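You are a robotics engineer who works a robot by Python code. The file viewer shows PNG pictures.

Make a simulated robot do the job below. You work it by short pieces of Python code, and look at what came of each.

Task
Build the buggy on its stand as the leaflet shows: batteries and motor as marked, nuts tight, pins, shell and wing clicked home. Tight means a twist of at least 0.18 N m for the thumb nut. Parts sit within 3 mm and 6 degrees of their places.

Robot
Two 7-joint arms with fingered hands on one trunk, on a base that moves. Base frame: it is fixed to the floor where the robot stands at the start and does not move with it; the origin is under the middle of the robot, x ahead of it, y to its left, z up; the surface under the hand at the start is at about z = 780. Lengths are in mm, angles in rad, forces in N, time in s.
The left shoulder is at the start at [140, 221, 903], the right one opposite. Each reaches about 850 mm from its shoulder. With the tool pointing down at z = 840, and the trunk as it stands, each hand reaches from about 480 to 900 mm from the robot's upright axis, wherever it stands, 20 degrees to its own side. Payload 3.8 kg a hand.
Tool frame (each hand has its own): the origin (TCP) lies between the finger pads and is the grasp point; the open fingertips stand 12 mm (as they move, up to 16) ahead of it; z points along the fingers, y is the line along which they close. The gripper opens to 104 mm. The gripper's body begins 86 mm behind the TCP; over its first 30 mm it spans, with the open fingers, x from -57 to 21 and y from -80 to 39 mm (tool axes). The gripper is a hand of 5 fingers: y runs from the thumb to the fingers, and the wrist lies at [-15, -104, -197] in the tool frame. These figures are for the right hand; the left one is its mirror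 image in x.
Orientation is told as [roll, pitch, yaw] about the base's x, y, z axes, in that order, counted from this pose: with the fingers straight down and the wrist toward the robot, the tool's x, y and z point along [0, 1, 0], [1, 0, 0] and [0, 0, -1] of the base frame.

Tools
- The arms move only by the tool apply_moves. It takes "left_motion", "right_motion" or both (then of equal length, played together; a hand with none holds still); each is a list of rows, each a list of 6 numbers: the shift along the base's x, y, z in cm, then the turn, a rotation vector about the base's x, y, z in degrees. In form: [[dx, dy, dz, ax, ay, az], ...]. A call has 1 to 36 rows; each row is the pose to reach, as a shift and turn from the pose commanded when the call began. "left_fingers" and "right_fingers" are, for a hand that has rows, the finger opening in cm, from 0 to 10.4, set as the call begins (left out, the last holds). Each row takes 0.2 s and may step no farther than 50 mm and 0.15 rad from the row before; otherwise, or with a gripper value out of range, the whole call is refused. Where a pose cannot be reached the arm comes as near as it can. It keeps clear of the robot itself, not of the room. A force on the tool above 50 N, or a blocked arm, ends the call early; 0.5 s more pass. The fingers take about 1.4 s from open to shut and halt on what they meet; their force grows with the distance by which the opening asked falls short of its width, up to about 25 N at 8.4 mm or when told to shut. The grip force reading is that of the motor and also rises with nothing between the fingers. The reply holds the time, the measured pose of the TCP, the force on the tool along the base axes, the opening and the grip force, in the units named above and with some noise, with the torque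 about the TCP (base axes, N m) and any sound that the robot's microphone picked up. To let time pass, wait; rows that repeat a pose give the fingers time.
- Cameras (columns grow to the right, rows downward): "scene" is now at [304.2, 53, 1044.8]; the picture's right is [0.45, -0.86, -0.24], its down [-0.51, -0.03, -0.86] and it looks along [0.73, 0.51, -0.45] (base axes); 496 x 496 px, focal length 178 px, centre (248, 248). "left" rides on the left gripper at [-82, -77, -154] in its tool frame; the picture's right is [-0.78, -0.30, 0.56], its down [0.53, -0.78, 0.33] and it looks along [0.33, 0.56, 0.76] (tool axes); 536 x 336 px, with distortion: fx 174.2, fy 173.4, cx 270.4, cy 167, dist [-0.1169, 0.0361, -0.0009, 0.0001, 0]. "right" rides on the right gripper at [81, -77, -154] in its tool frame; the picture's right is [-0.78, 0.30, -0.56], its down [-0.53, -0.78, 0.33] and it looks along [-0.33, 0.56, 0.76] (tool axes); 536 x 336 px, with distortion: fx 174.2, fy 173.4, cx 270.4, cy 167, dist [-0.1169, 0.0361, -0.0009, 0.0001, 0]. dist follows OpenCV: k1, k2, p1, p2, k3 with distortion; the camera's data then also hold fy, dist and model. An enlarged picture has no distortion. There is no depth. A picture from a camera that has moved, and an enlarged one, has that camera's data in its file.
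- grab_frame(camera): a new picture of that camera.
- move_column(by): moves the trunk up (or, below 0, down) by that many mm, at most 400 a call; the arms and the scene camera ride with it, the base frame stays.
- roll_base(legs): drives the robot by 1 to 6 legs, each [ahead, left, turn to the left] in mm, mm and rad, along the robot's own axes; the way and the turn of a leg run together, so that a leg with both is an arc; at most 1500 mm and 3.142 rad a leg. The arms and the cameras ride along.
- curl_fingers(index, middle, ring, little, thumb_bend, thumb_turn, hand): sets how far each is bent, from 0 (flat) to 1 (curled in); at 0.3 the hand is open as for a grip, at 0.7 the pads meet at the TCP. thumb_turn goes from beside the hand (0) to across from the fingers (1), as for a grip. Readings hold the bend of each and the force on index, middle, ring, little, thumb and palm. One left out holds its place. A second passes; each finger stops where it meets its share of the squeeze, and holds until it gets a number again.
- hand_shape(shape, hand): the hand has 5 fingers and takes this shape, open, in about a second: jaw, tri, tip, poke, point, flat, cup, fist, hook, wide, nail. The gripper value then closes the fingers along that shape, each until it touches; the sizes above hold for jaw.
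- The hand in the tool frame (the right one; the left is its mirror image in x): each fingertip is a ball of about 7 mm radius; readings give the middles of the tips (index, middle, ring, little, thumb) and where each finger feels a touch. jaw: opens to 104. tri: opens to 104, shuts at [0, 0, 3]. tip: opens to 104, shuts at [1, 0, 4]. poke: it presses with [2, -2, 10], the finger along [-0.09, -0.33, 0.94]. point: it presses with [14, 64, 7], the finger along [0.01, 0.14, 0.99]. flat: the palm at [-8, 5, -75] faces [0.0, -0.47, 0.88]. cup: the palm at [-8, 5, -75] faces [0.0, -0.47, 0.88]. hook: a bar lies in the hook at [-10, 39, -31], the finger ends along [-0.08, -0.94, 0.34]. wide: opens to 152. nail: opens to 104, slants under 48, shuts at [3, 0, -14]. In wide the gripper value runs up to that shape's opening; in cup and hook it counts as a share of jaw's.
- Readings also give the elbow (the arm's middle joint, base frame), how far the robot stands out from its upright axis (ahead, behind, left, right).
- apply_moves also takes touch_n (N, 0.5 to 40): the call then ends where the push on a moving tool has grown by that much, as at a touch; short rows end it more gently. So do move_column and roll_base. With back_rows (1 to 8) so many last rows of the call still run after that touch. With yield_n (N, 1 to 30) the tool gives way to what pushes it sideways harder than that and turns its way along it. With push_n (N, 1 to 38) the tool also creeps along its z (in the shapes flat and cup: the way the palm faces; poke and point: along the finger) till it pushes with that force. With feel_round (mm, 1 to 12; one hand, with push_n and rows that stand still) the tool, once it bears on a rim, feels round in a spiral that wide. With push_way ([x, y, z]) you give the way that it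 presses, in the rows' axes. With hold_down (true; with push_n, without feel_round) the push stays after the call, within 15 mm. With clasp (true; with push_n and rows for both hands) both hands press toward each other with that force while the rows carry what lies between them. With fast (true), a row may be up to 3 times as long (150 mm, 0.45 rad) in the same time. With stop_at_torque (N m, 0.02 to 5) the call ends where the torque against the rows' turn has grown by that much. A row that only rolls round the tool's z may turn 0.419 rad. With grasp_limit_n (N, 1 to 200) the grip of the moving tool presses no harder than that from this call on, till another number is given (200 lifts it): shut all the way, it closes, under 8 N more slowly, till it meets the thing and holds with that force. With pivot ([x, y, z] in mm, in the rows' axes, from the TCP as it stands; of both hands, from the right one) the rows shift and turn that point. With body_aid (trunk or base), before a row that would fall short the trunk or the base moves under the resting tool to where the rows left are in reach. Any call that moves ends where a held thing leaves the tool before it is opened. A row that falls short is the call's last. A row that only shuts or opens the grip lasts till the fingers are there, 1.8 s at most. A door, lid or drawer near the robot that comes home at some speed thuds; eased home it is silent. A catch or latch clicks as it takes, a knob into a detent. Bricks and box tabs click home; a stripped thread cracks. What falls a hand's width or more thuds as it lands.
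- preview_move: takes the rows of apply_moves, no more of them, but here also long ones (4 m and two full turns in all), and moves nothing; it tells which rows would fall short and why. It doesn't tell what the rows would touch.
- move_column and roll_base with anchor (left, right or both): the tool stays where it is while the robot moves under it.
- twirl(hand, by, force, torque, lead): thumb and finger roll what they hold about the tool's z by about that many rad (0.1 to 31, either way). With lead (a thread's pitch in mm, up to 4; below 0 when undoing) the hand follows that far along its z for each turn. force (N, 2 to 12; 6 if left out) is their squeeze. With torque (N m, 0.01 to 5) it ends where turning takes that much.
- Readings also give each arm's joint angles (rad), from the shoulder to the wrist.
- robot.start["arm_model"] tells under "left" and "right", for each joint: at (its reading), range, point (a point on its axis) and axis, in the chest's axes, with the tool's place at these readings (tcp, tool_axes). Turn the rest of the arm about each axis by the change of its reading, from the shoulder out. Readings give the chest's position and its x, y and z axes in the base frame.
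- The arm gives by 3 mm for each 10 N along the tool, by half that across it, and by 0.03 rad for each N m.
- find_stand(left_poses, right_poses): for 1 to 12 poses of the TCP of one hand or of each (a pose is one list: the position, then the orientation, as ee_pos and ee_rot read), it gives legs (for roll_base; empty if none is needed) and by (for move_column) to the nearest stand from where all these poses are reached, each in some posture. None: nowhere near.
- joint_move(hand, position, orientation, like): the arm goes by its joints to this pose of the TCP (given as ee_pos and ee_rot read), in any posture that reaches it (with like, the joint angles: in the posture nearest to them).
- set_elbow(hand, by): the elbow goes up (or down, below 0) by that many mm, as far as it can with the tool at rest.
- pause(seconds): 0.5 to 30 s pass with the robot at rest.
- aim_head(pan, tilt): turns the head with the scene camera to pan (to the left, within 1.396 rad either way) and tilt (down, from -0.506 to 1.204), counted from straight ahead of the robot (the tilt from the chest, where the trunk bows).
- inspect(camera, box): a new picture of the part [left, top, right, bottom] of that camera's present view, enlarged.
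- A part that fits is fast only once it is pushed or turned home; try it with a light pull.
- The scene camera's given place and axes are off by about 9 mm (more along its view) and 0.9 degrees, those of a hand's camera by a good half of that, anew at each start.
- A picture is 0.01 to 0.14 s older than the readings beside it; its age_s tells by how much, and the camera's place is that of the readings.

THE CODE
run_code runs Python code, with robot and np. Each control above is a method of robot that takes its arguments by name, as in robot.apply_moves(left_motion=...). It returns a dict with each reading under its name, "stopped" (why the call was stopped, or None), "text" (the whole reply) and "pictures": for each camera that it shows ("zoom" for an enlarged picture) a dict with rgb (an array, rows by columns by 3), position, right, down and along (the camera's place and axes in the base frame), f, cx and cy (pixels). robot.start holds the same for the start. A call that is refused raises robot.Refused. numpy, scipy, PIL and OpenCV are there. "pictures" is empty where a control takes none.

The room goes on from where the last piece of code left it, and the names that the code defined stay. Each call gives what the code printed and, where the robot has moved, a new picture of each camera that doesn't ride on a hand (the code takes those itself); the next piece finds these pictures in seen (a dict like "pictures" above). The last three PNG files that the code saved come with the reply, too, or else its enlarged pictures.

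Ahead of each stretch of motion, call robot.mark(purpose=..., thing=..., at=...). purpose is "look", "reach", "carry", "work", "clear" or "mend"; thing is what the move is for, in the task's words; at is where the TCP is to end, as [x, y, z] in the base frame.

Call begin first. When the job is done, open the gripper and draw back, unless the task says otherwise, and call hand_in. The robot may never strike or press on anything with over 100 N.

Request:
begin()

```text
The code runs in /workdir/runs/start0.
t: 0.0
left_ee_pos: [436.2, 403.4, 1058.3]
left_ee_rot: [-0.001, 0.0, 0.001]
left_ft_force: [0.9, 0.7, 0.2]
left_torque: [-0.01, -0.02, -0.02]
left_grip_width: 103.7
left_grip_force: 0.0
left_shape: jaw
left_bend: [0.3, 0.3, 0.3, 0.3, 0.3, 0.97]
left_finger forces: [0.0, 0.0, 0.0, 0.0, 0.1, 0.0]
left_fingertips: [[-5.6, 58.2, 3.3], [11.2, 58.5, 3.7], [27.7, 60.4, -0.1], [43.4, 57.0, -19.1], [0.4, -59.1, 1.4]]
left_joint angles: [0.951, 1.951, 0.394, 1.735, 1.977, -1.698, 0.3]
left_elbow: [111.1, 488.3, 1021.9]
right_ee_pos: [556.7, -9.4, 1130.1]
right_ee_rot: [-0.001, -0.001, 0.001]
right_ft_force: [-0.4, -0.7, 0.3]
right_torque: [-0.01, 0.0, -0.03]
right_grip_width: 103.7
right_grip_force: 0.1
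right_shape: jaw
right_bend: [0.3, 0.3, 0.3, 0.3, 0.3, 0.97]
right_finger forces: [0.0, 0.1, 0.0, 0.1, 0.0, 0.1]
right_fingertips: [[5.7, 57.9, 3.7], [-11.6, 58.8, 3.4], [-28.1, 58.6, 0.8], [-42.4, 56.8, -19.5], [0.5, -58.7, 1.9]]
right_joint angles: [2.719, 0.147, -1.089, 1.079, -1.794, 2.005, -2.253]
right_elbow: [363.5, -240.3, 1096.0]
trunk travel left (down, up): [-25.0, 431.0]
robot x, y, heading: [-0.6, 2.6, -0.002]
stands out: [632.0, 316.0, 559.0, 317.0]
chest position: [104.2, 0.5, 921.1]
chest axes: [[0.8861, -0.0001, -0.4635], [0.0, 1.0, -0.0001], [0.4635, 0.0001, 0.8861]]
head pan, tilt: [0.532, 0.059]
at 0 s; pictures: scene
```

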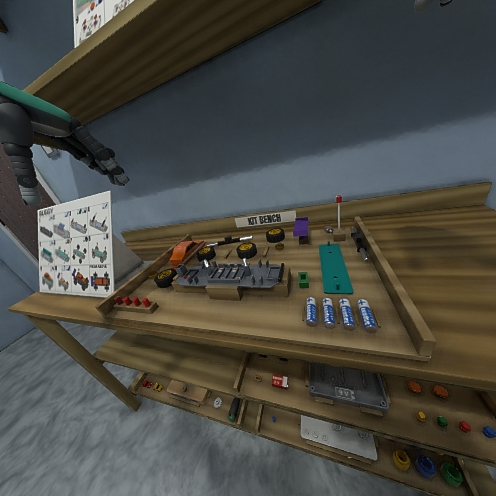

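```python
from PIL import Image
import json
def save(p,name,scale=1):
    im=Image.fromarray(p['rgb'])
    if scale!=1: im=im.resize((int(im.width*scale),int(im.height*scale)),Image.LANCZOS)
    im.save(name)
print(robot.start.keys())
print(robot.start['text'])
print(robot.start['arm_model'])
r=robot.inspect(camera='scene',box=[25,185,135,305])
p=r['pictures']['zoom'];print({k:v for k,v in p.items() if k!='rgb'},p['rgb'].shape)
save(p,'a.png')
r=robot.inspect(camera='scene',box=[100,190,300,330]);save(r['pictures']['zoom'],'b.png')
r=robot.inspect(camera='scene',box=[260,185,440,345]);save(r['pictures']['zoom'],'c.png')
```

```text
dict_keys(['stopped', 'text', 't', 'left_ee_pos', 'left_ee_rot', 'left_ft_force', 'left_torque', 'left_grip_width', 'left_grip_force', 'left_shape', 'left_bend', 'left_finger forces', 'left_fingertips', 'left_joint angles', 'left_elbow', 'right_ee_pos', 'right_ee_rot', 'right_ft_force', 'right_torque', 'right_grip_width', 'right_grip_force', 'right_shape', 'right_bend', 'right_finger forces', 'right_fingertips', 'right_joint angles', 'right_elbow', 'trunk travel left (down, up)', 'robot x, y, heading', 'stands out', 'chest position', 'chest axes', 'head pan, tilt', 'pictures', 'arm_model'])
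t: 0.0
left_ee_pos: [436.2, 403.4, 1058.3]
left_ee_rot: [-0.001, 0.0, 0.001]
left_ft_force: [0.9, 0.7, 0.2]
left_torque: [-0.01, -0.02, -0.02]
left_grip_width: 103.7
left_grip_force: 0.0
left_shape: jaw
left_bend: [0.3, 0.3, 0.3, 0.3, 0.3, 0.97]
left_finger forces: [0.0, 0.0, 0.0, 0.0, 0.1, 0.0]
left_fingertips: [[-5.6, 58.2, 3.3], [11.2, 58.5, 3.7], [27.7, 60.4, -0.1], [43.4, 57.0, -19.1], [0.4, -59.1, 1.4]]
left_joint angles: [0.951, 1.951, 0.394, 1.735, 1.977, -1.698, 0.3]
left_elbow: [111.1, 488.3, 1021.9]
right_ee_pos: [556.7, -9.4, 1130.1]
right_ee_rot: [-0.001, -0.001, 0.001]
right_ft_force: [-0.4, -0.7, 0.3]
right_torque: [-0.01, 0.0, -0.03]
right_grip_width: 103.7
right_grip_force: 0.1
right_shape: jaw
right_bend: [0.3, 0.3, 0.3, 0.3, 0.3, 0.97]
right_finger forces: [0.0, 0.1, 0.0, 0.1, 0.0, 0.1]
right_fingertips: [[5.7, 57.9, 3.7], [-11.6, 58.8, 3.4], [-28.1, 58.6, 0.8], [-42.4, 56.8, -19.5], [0.5, -58.7, 1.9]]
right_joint angles: [2.719, 0.147, -1.089, 1.079, -1.794, 2.005, -2.253]
right_elbow: [363.5, -240.3, 1096.0]
trunk travel left (down, up): [-25.0, 431.0]
robot x, y, heading: [-0.6, 2.6, -0.002]
stands out: [632.0, 316.0, 559.0, 317.0]
chest position: [104.2, 0.5, 921.1]
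chest axes: [[0.8861, -0.0001, -0.4635], [0.0, 1.0, -0.0001], [0.4635, 0.0001, 0.8861]]
head pan, tilt: [0.532, 0.059]
{'left': {'at': [0.9519, 1.9511, 0.39357, 1.73538, 1.97728, -1.69855, 0.29967], 'range': [[-1.15192, 2.96706], [-0.40143, 2.56563], [-2.56563, 2.56563], [0.03491, 2.51327], [-2.86234, 2.86234], [-2.00713, 2.00713], [-3.00197, 3.00197]], 'point': [[39.6, 152.0, 0.1], [39.6, 221.0, 0.1], [13.0, 302.3, 19.0], [-41.5, 487.9, 91.4], [-18.6, 483.6, 197.9], [46.4, 418.3, 401.0], [96.1, 418.3, 377.4]], 'axis': [[0.0001, -1.0, -0.0001], [0.5798, -0.0001, 0.8148], [0.3026, -0.9285, -0.2154], [0.921, 0.343, -0.1846], [-0.2915, 0.2927, -0.9107], [-0.1269, -0.9555, -0.2665], [-0.9032, 0.0003, 0.4292]], 'slides': [False, False, False, False, False, False, False], 'tcp': [230.3, 403.3, 274.6], 'tool_axes': [[0.0002, 1.0, -0.0002], [0.8863, -0.0001, 0.4631], [0.4631, -0.0003, -0.8863]]}, 'right': {'at': [2.7194, 0.14731, -1.08961, 1.07931, -1.79437, 2.00451, -2.25392], 'range': [[-1.15192, 2.96706], [-0.40143, 2.56563], [-2.56563, 2.56563], [0.03491, 2.51327], [-2.86234, 2.86234], [-2.00713, 2.00713], [-3.00197, 3.00197]], 'point': [[39.6, -152.2, 0.1], [39.6, -221.2, 0.1], [75.1, -234.1, 79.2], [146.9, -238.2, 272.7], [148.6, -180.4, 365.2], [118.6, -23.5, 520.8], [168.3, -23.5, 497.3]], 'axis': [[0.0001, -1.0, -0.0001], [0.9123, 0.0001, -0.4094], [0.405, -0.1469, 0.9024], [-0.8365, -0.4579, 0.3009], [-0.1342, 0.7036, 0.6978], [-0.3325, 0.6313, -0.7006], [0.9034, 0.0001, -0.4287]], 'slides': [False, False, False, False, False, False, False], 'tcp': [302.6, -8.4, 394.5], 'tool_axes': [[0.0, 1.0, 0.0002], [0.8861, -0.0001, 0.4635], [0.4635, 0.0002, -0.8861]]}}
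{'position': array([ 304.2,   53. , 1044.8]), 'right': array([ 0.45  , -0.8615, -0.2352]), 'down': array([-0.5077, -0.03  , -0.861 ]), 'along': array([ 0.7347,  0.5069, -0.4509]), 'f': 736.3, 'cx': 942.4, 'cy': 260.4, 'age_s': 0.037} (496, 496, 3)
at 0 s; pictures: a.png, b.png, c.png
```

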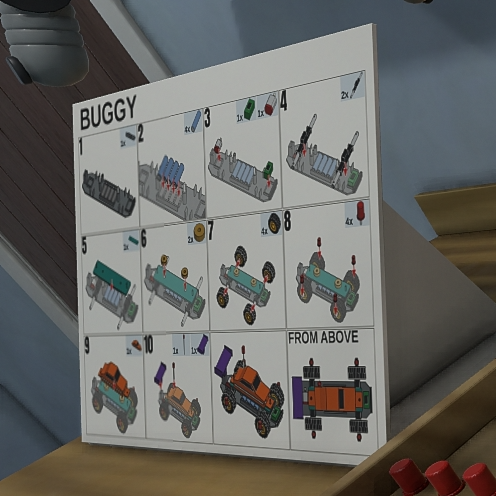

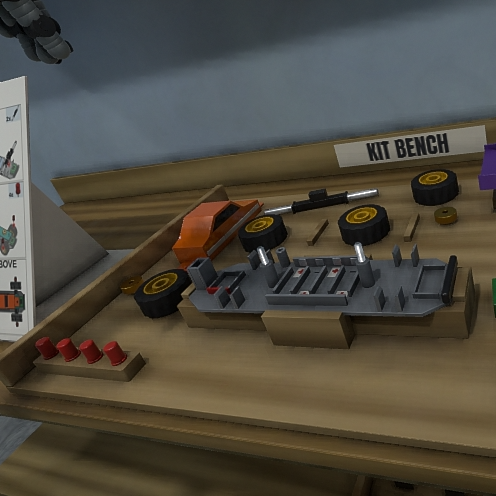

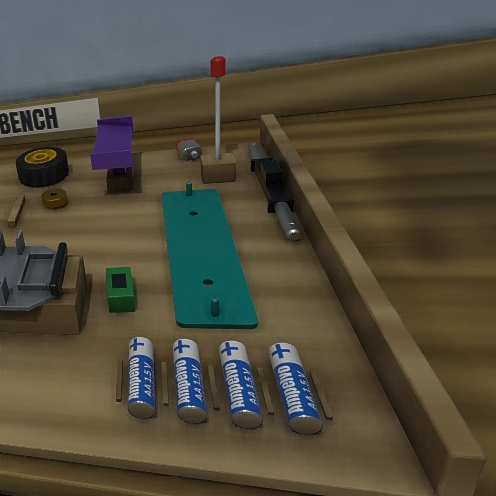

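```python
def zoom(cam,box,name=None,scale=1):
    r=robot.inspect(camera=cam,box=list(box)); p=r['pictures']['zoom']
    if name: save(p,name,scale)
    return p
zoom('scene',[36,200,80,244],'a.png',2)
zoom('scene',[72,196,116,240],'b.png',2)
zoom('scene',[36,236,80,280],'c.png',2)
```

```text
at 0 s; pictures: a.png, b.png, c.png
```

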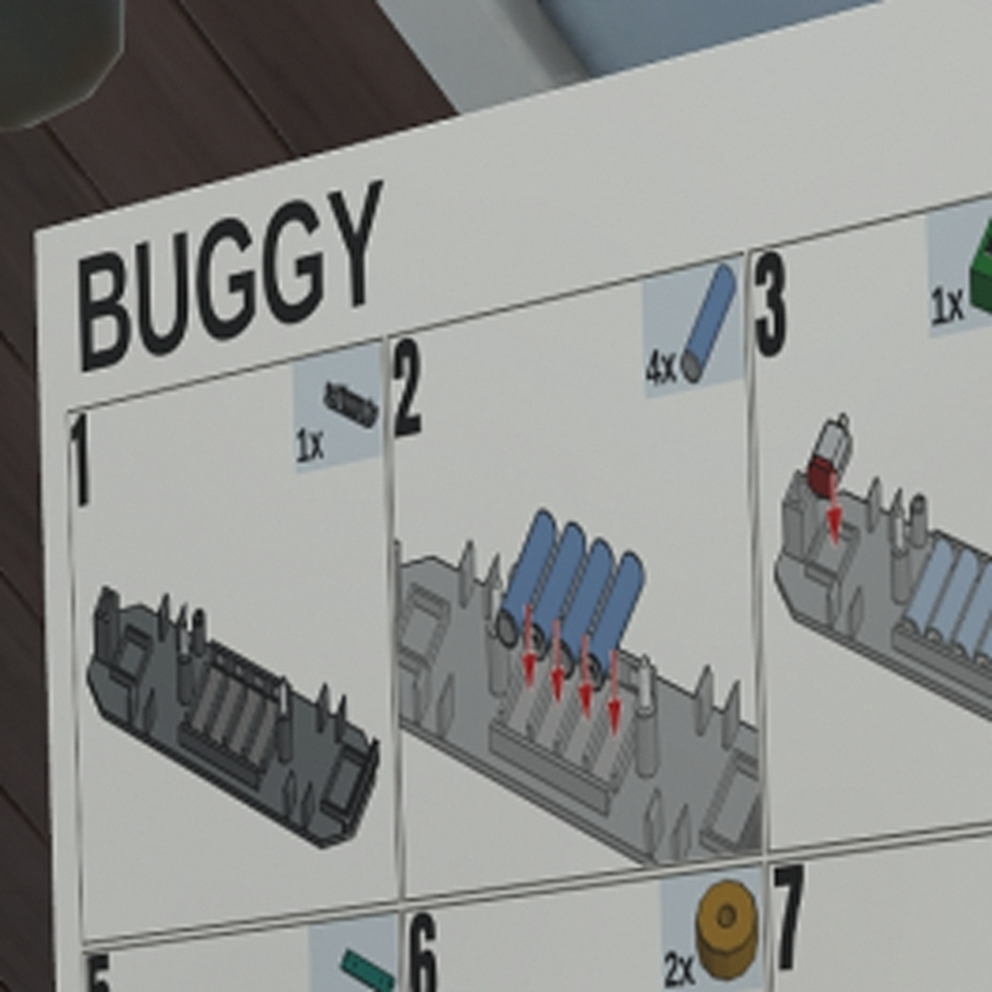

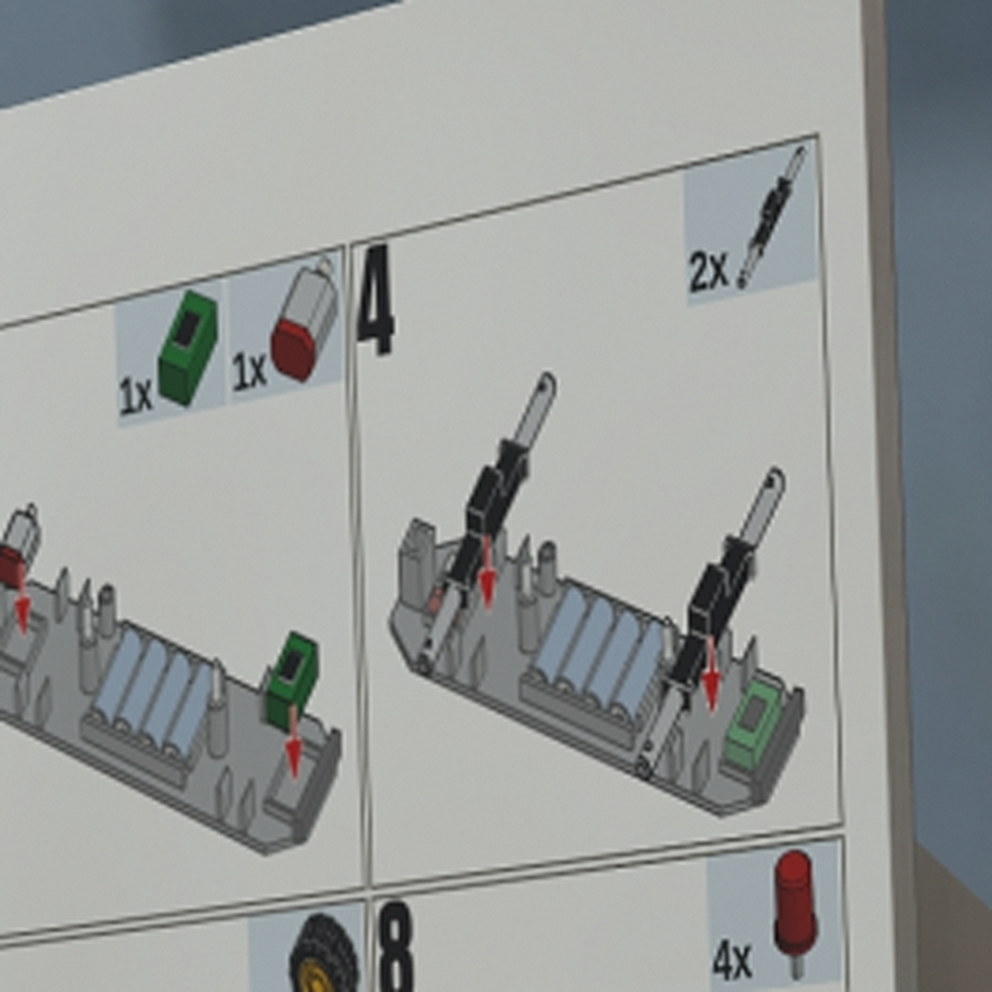

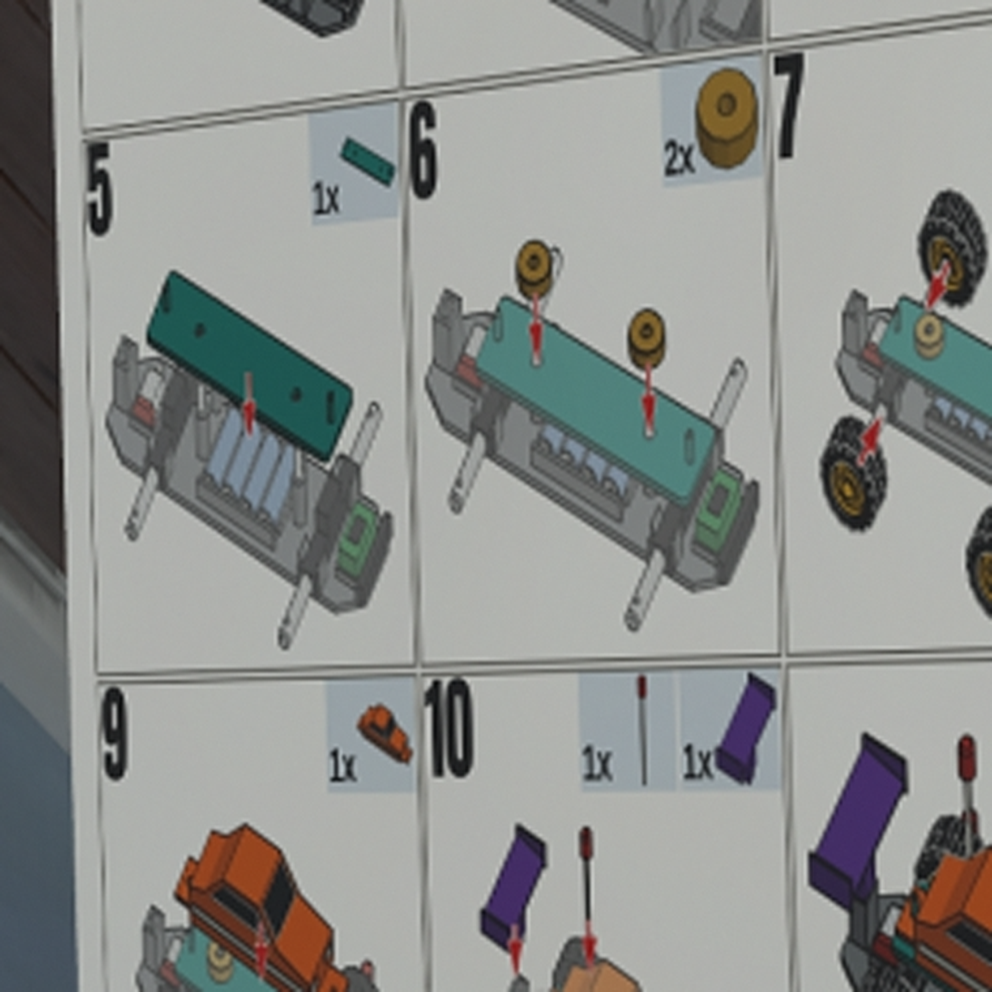

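```python
for c in ['left','right']:
    r=robot.grab_frame(camera=c); p=r['pictures'][c]; print({k:v for k,v in p.items() if k!='rgb'}); save(p,c+'.png',2)
zoom('scene',[70,236,120,296],'c.png',2)
```

```text
{'position': array([ 360. ,  320.8, 1210.6]), 'right': array([-0.2955, -0.7765, -0.5566]), 'down': array([-0.7776,  0.5339, -0.3321]), 'along': array([ 0.555 ,  0.3347, -0.7615]), 'f': 174.2, 'cx': 270.4, 'cy': 167.0, 'fy': 173.4, 'dist': array([-1.169e-01,  3.610e-02, -9.000e-04,  1.000e-04,  0.000e+00]), 'model': 'radial', 'age_s': 0.037}
{'position': array([ 479.7,   70.7, 1283.5]), 'right': array([ 0.2957, -0.776 ,  0.557 ]), 'down': array([-0.7762, -0.5352, -0.3335]), 'along': array([ 0.5568, -0.3337, -0.7606]), 'f': 174.2, 'cx': 270.4, 'cy': 167.0, 'fy': 173.4, 'dist': array([-1.169e-01,  3.610e-02, -9.000e-04,  1.000e-04,  0.000e+00]), 'model': 'radial', 'age_s': 0.033}
at 0 s; pictures: left.png, right.png, c.png
```

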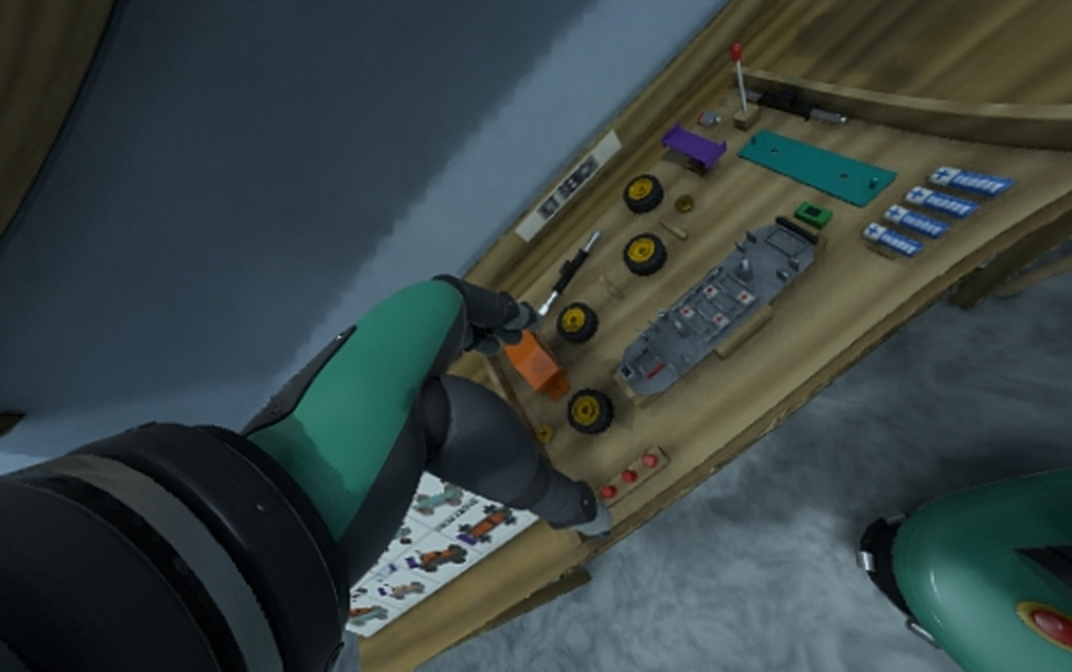

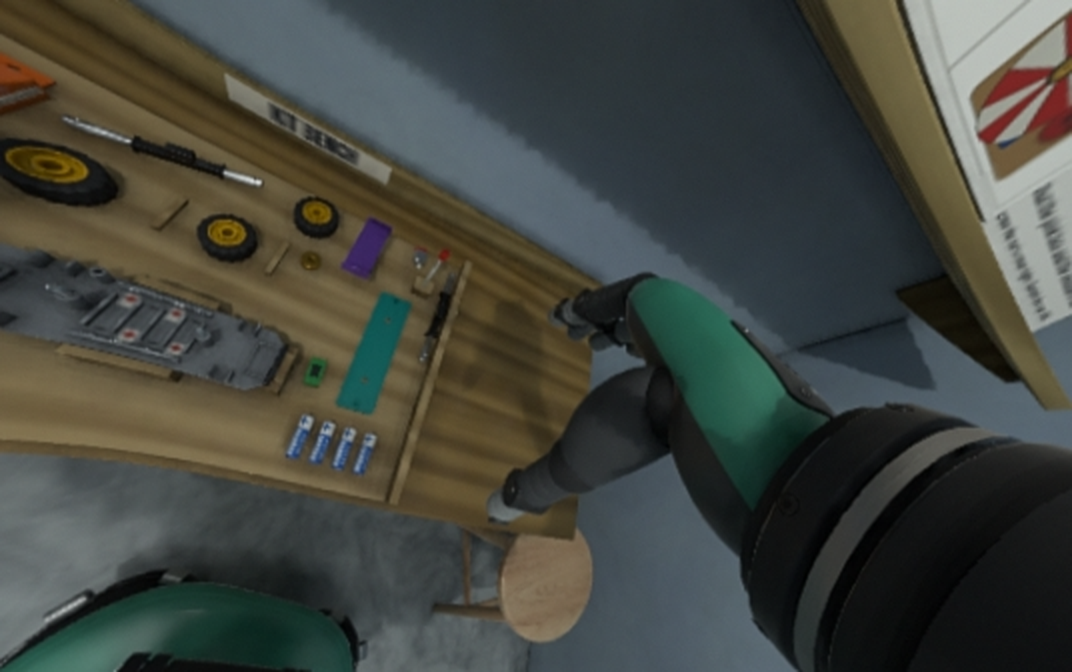

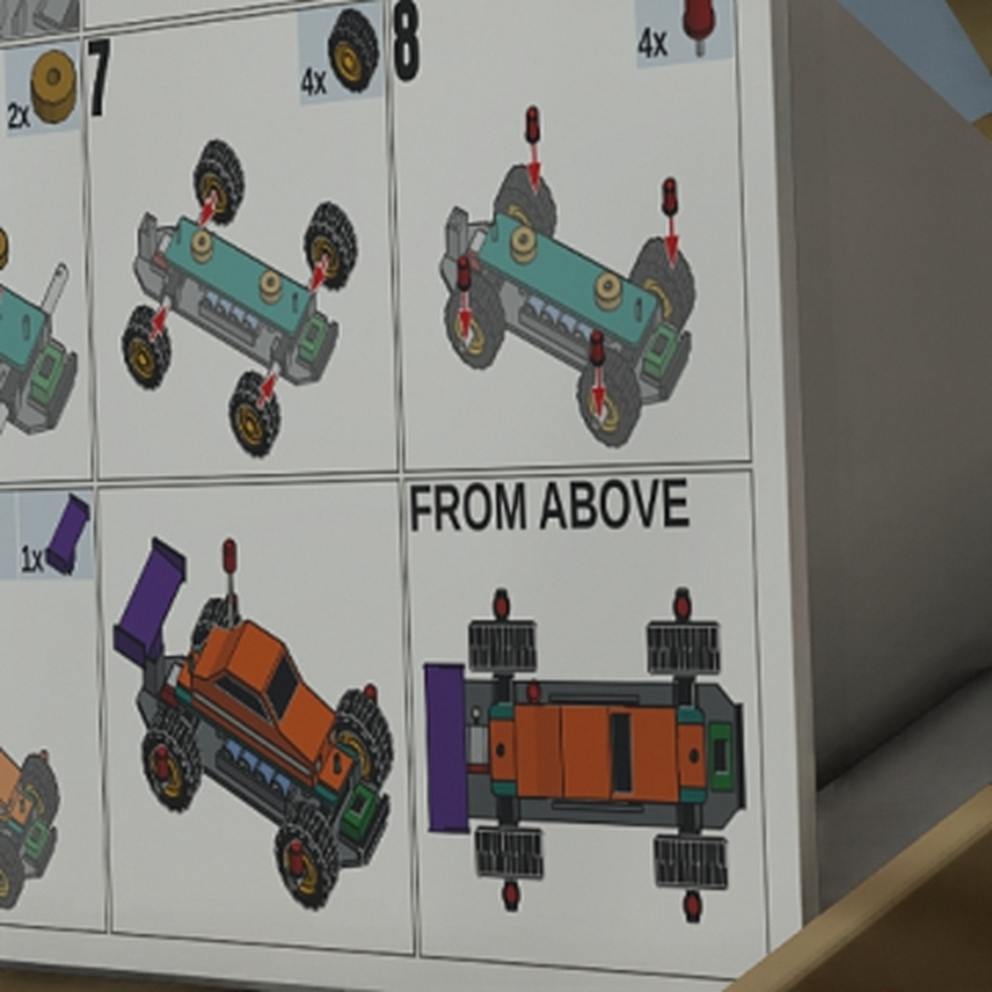

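```python
zoom('scene',[36,262,76,302],'a.png',2)
zoom('scene',[170,240,240,310],'b.png',2)
zoom('scene',[228,240,298,310],'c.png',2)
```

```text
at 0 s; pictures: a.png, b.png, c.png
```

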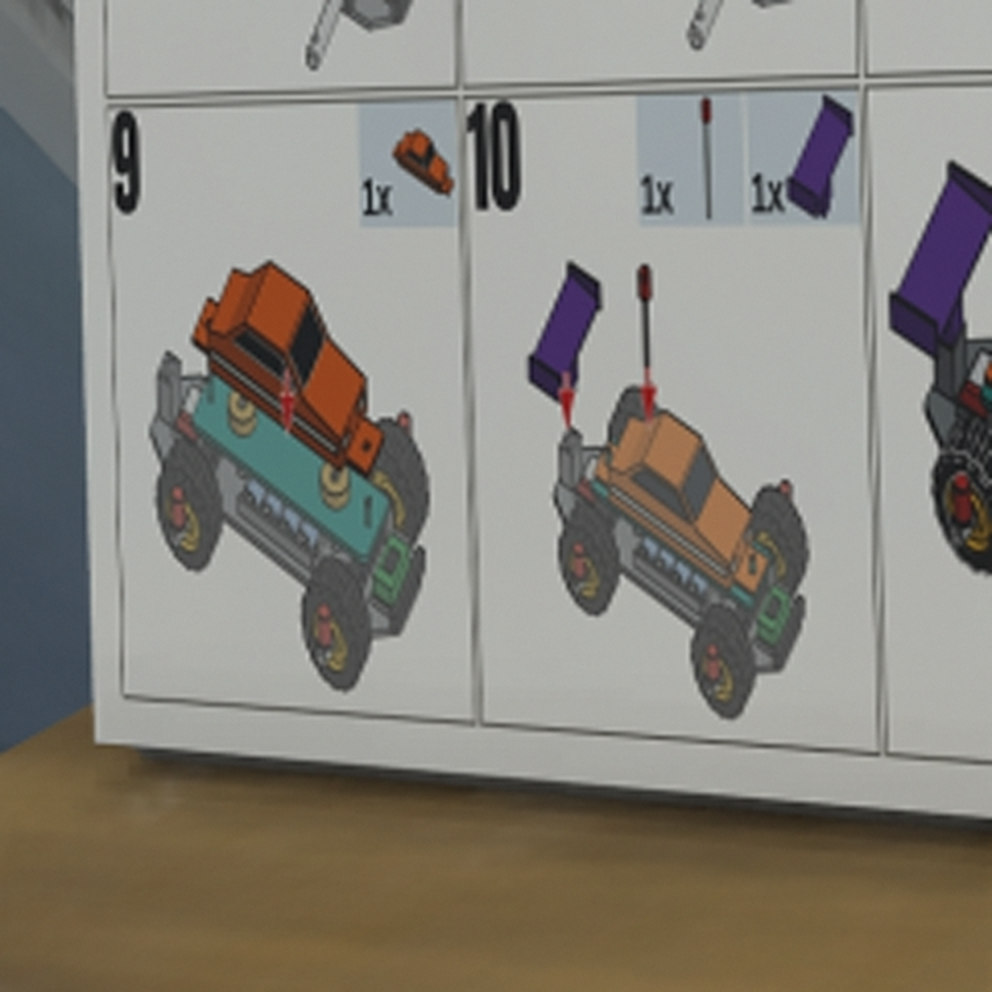

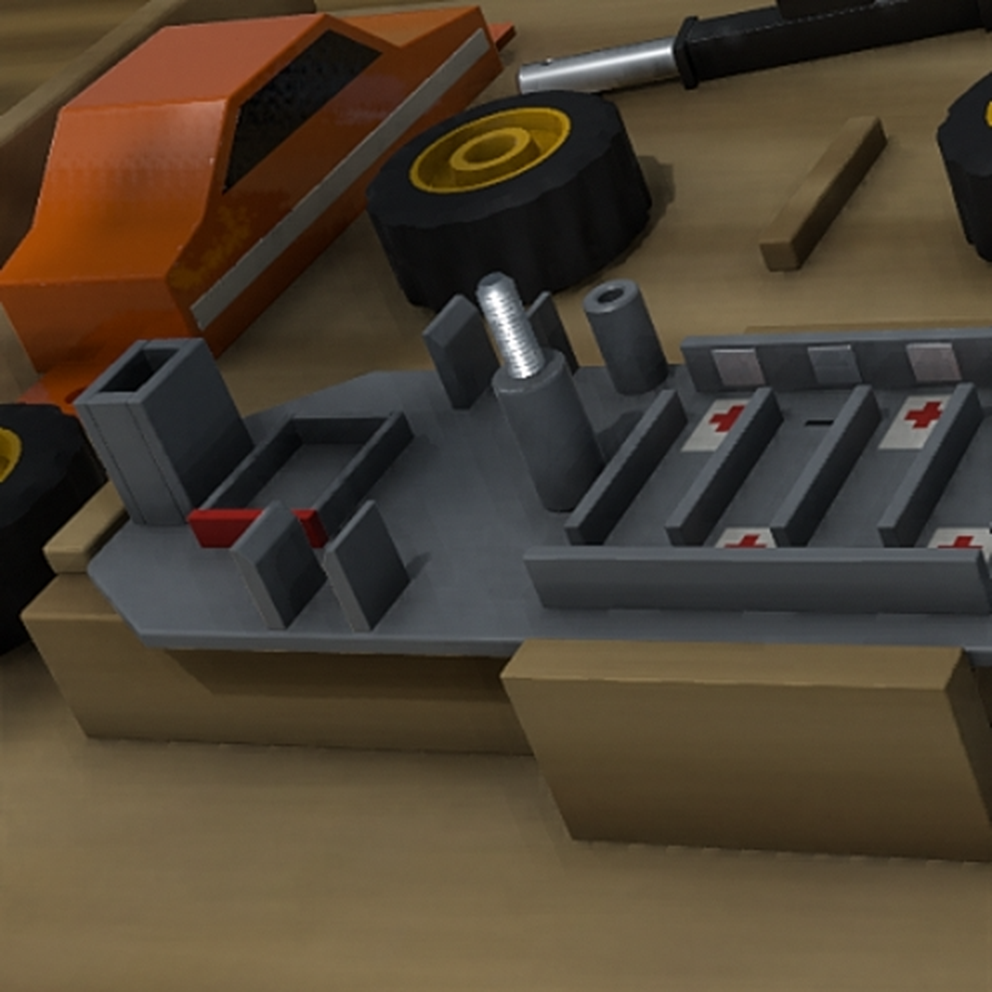

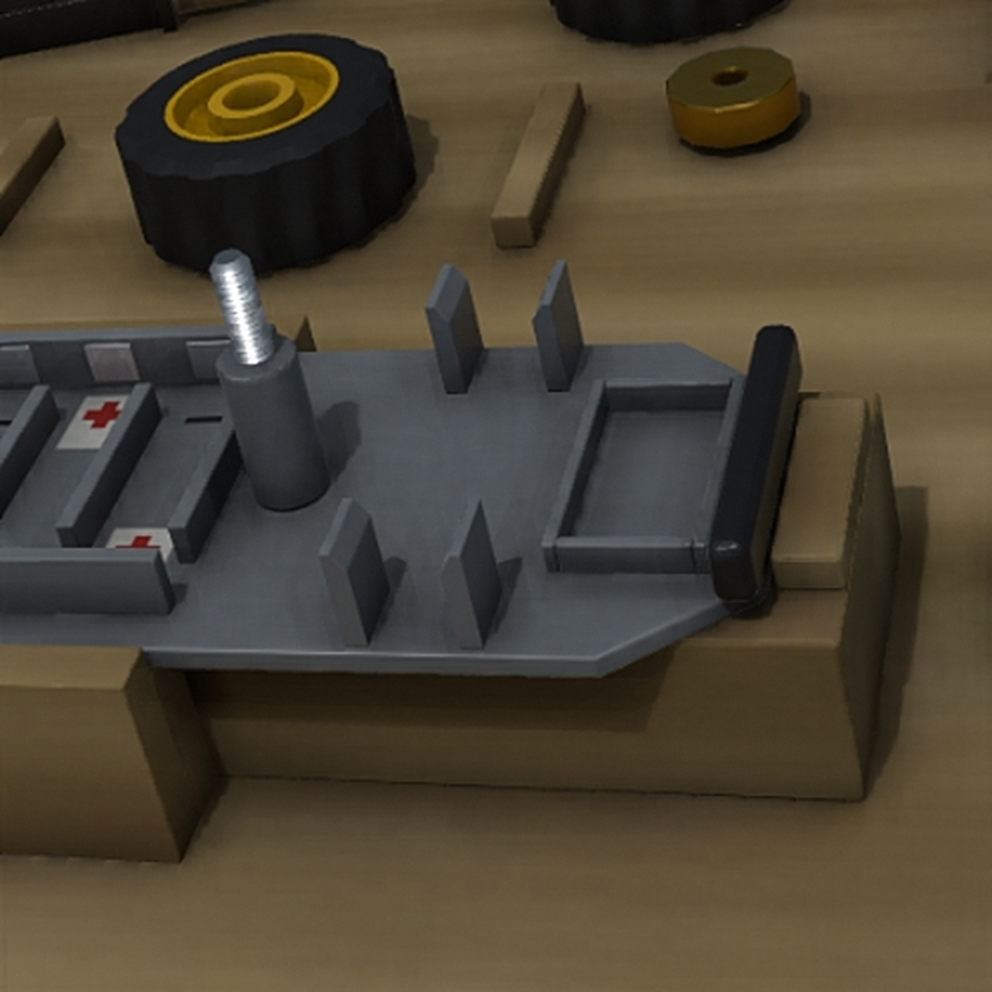

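```python
p=zoom('left',[300,95,420,215],'a.png',2);print({k:v for k,v in p.items() if k!='rgb'},p['rgb'].shape)
p=zoom('left',[240,80,360,230],'b.png',2)
p=zoom('right',[0,100,160,220],'c.png',2)
```

```text
{'position': array([ 360. ,  320.8, 1210.6]), 'right': array([-0.2955, -0.7765, -0.5566]), 'down': array([-0.7776,  0.5339, -0.3321]), 'along': array([ 0.555 ,  0.3347, -0.7615]), 'f': 440.7, 'cx': 24.1, 'cy': 198.9, 'age_s': 0.037} (332, 536, 3)
at 0 s; pictures: a.png, b.png, c.png
```

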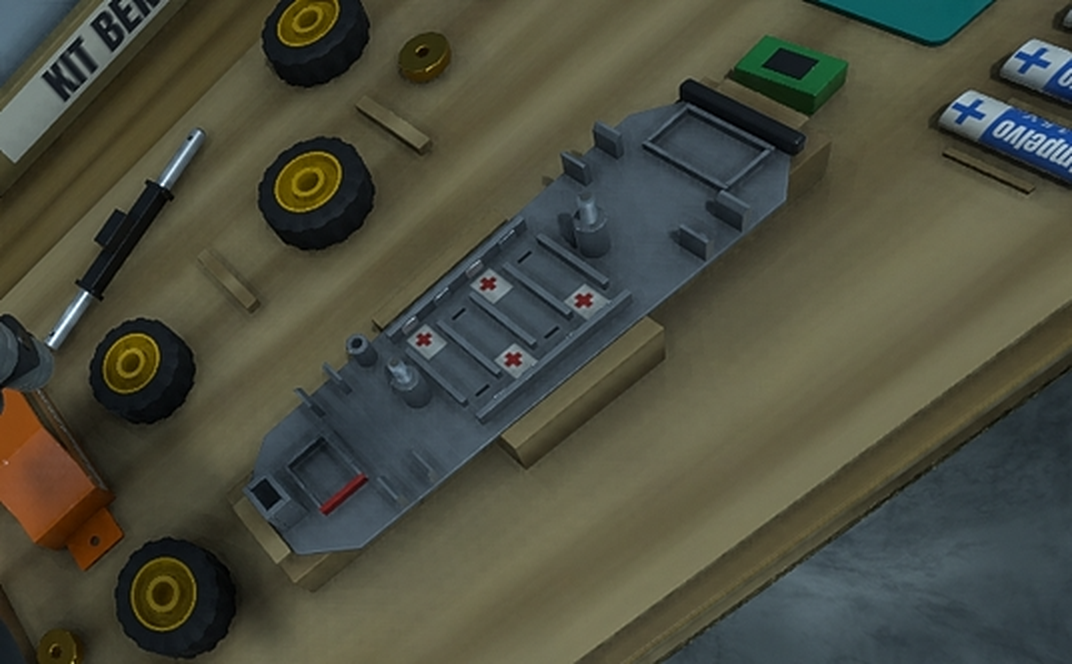

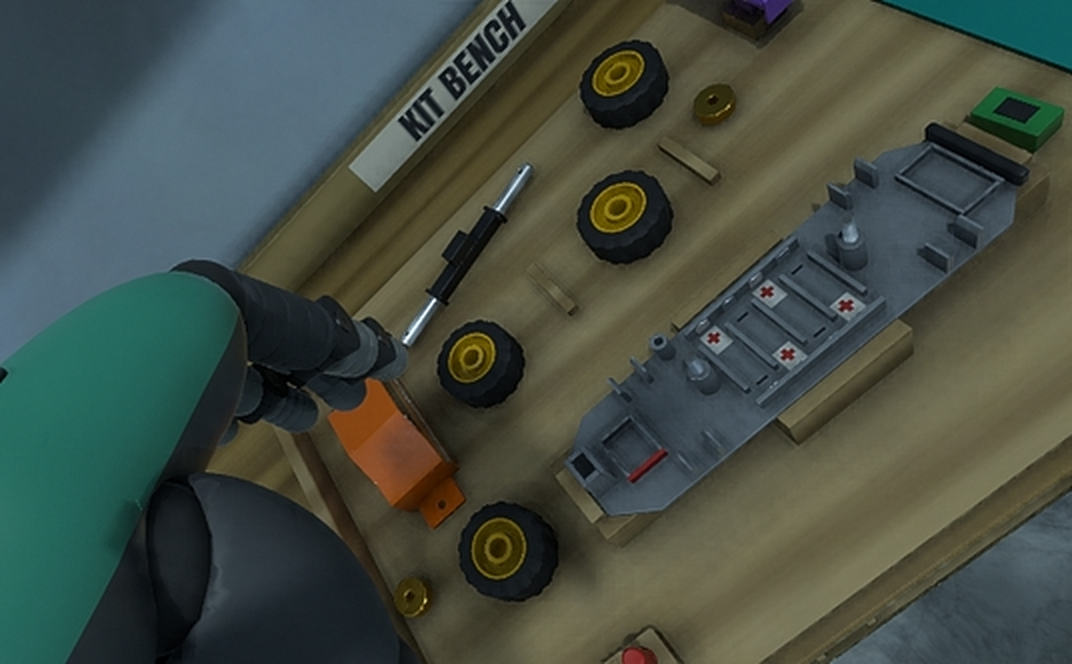

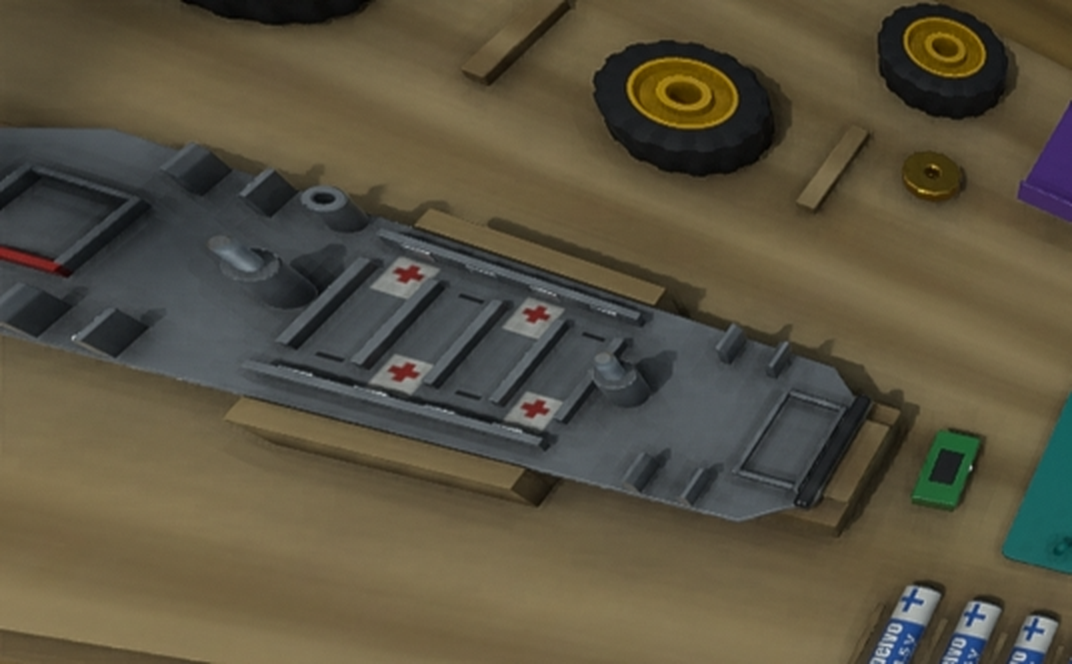

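```python
import cv2, pickle
from scipy.spatial.transform import Rotation as Rot
from PIL import ImageDraw
def camR(p): return np.array([p['right'],p['down'],p['along']],float)
def proj(p,X):
    X=np.atleast_2d(np.asarray(X,float))
    c=(X-np.asarray(p['position']))@camR(p).T
    x=c[:,0]/c[:,2]; y=c[:,1]/c[:,2]
    fy=p.get('fy',p['f'])
    if p.get('dist') is not None:
        k1,k2,p1,p2,k3=p['dist']; r2=x*x+y*y; g=1+k1*r2+k2*r2*r2+k3*r2**3
        x,y=x*g+2*p1*x*y+p2*(r2+2*x*x), y*g+p1*(r2+2*y*y)+2*p2*x*y
    return np.stack([p['f']*x+p['cx'],fy*y+p['cy']],1)
def ray(p,u,v):
    fy=p.get('fy',p['f'])
    if p.get('dist') is not None:
        K=np.array([[p['f'],0,p['cx']],[0,fy,p['cy']],[0,0,1]])
        x,y=cv2.undistortPoints(np.array([[[u,v]]],float),K,np.array(p['dist']))[0,0]
    else: x=(u-p['cx'])/p['f']; y=(v-p['cy'])/fy
    d=np.array([x,y,1.])@camR(p); return d/np.linalg.norm(d)
def onz(p,u,v,z):
    d=ray(p,u,v); o=np.asarray(p['position']); return o+d*(z-o[2])/d[2]
def tri(obs):
    A=np.zeros((3,3));b=np.zeros(3)
    for p,u,v in obs:
        d=ray(p,u,v);M=np.eye(3)-np.outer(d,d);A+=M;b+=M@np.asarray(p['position'])
    X=np.linalg.solve(A,b)
    return X,[float(np.linalg.norm(np.cross(X-p['position'],ray(p,u,v)))) for p,u,v in obs]
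def frame(cam): return robot.grab_frame(camera=cam)['pictures'][cam]
F0={c:frame(c) for c in ['scene','left','right']}
def tiles(cam,box,tw,th):
    out=[]
    xs=np.arange(box[0],box[2],tw*0.85); ys=np.arange(box[1],box[3],th*0.85)
    W,H=(496,496) if cam=='scene' else (536,336)
    for y in ys:
        for x in xs:
            x0=min(x,W-tw);y0=min(y,H-th)
            out.append(zoom(cam,[int(x0),int(y0),int(x0+tw),int(y0+th)]))
    return out
import time
t=time.time()
T0={'scene':tiles('scene',[95,185,440,360],82,82),'left':tiles('left',[235,15,520,275],89,56),'right':tiles('right',[0,15,250,260],89,56)}
print(time.time()-t,{k:len(v) for k,v in T0.items()})
print([round(p['f']) for p in T0['left']])
```

```text
20.584393978118896 {'scene': 15, 'left': 24, 'right': 24}
[876, 854, 904, 873, 946, 890, 902, 896, 1006, 954, 895, 930, 1008, 956, 894, 932, 956, 898, 901, 906, 879, 844, 894, 873]
at 0 s; pictures: 080_zoom.png, 081_zoom.png, 082_zoom.png
```

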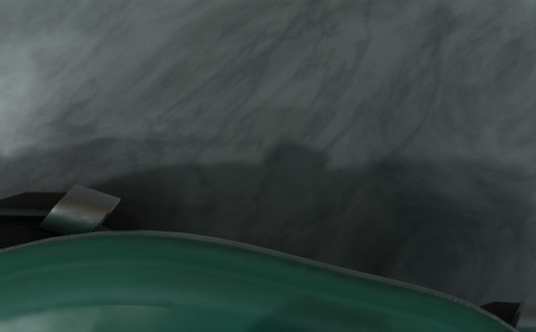

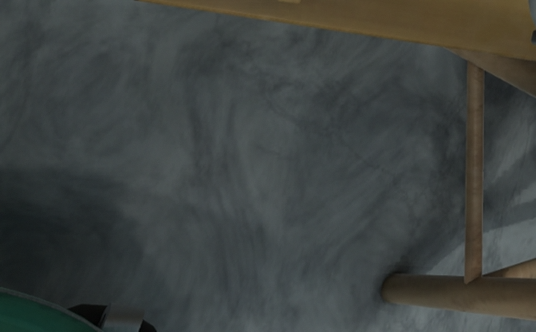

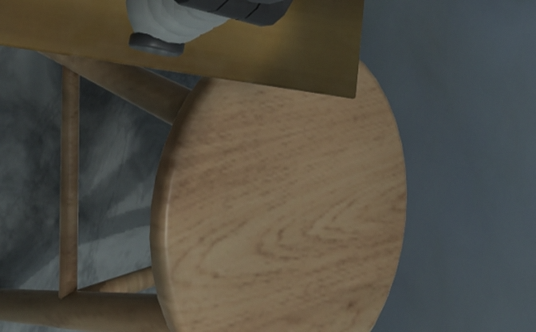

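```python
def sample(tl,X):
    # X: (H,W,3) world points -> image from tiles
    H,W=X.shape[:2]; out=np.zeros((H,W,3),np.uint8); best=np.full((H,W),-1e9)
    Xf=X.reshape(-1,3)
    for p in tl:
        uv=proj(p,Xf).reshape(H,W,2).astype(np.float32)
        h,w=p['rgb'].shape[:2]
        dep=((Xf-p['position'])@np.asarray(p['along'])).reshape(H,W)
        m=np.minimum(np.minimum(uv[...,0],w-uv[...,0]),np.minimum(uv[...,1],h-uv[...,1]))
        ok=(m>1)&(dep>0); sc=np.where(ok,np.minimum(m,60)+p['f']*0.01,-1e9)
        if not ok.any(): continue
        im=cv2.remap(p['rgb'],uv[...,0]-PIXOFF,uv[...,1]-PIXOFF,cv2.INTER_CUBIC)
        s=sc>best; out[s]=im[s]; best[s]=sc[s]
    return out
PIXOFF=0.5
def ortho(tl,xr,yr,z,res,name=None,grid=20,gain=1.3,marks=None):
    # picture: up = +x, left = +y ; res px/mm
    H=int((xr[1]-xr[0])*res);W=int((yr[1]-yr[0])*res)
    xs=xr[1]-(np.arange(H)+.5)/res; ys=yr[1]-(np.arange(W)+.5)/res
    X=np.zeros((H,W,3));X[...,0]=xs[:,None];X[...,1]=ys[None,:];X[...,2]=z
    im=sample(tl if isinstance(tl,list) else [tl],X)
    im=(255*np.clip(im/255*gain,0,1)**0.85).astype(np.uint8)
    I=Image.fromarray(im);d=ImageDraw.Draw(I,'RGBA')
    if grid:
        for x in np.arange(np.ceil(xr[0]/grid)*grid,xr[1],grid):
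            v=(xr[1]-x)*res;d.line([0,v,W,v],fill=(255,255,255,50));d.text((2,v-10),str(int(x)),fill=(255,255,0,255))
        for y in np.arange(np.ceil(yr[0]/grid)*grid,yr[1],grid):
            u=(yr[1]-y)*res;d.line([u,0,u,H],fill=(255,255,255,50));d.text((u+2,2),str(int(y)),fill=(255,255,0,255))
    for m in (marks or []):
        u=(yr[1]-m[1])*res;v=(xr[1]-m[0])*res;d.line([u-6,v,u+6,v],fill=(255,0,255,255));d.line([u,v-6,u,v+6],fill=(255,0,255,255))
    if name:I.save(name)
    return I
ortho(T0['scene'],[380,850],[-100,650],780,1.7,'a.png',50)
ortho(T0['left'],[380,850],[-100,650],780,1.7,'b.png',50)
ortho(T0['right'],[380,850],[-100,650],780,1.7,'c.png',50)
```

```text
at 0 s; pictures: a.png, b.png, c.png
```

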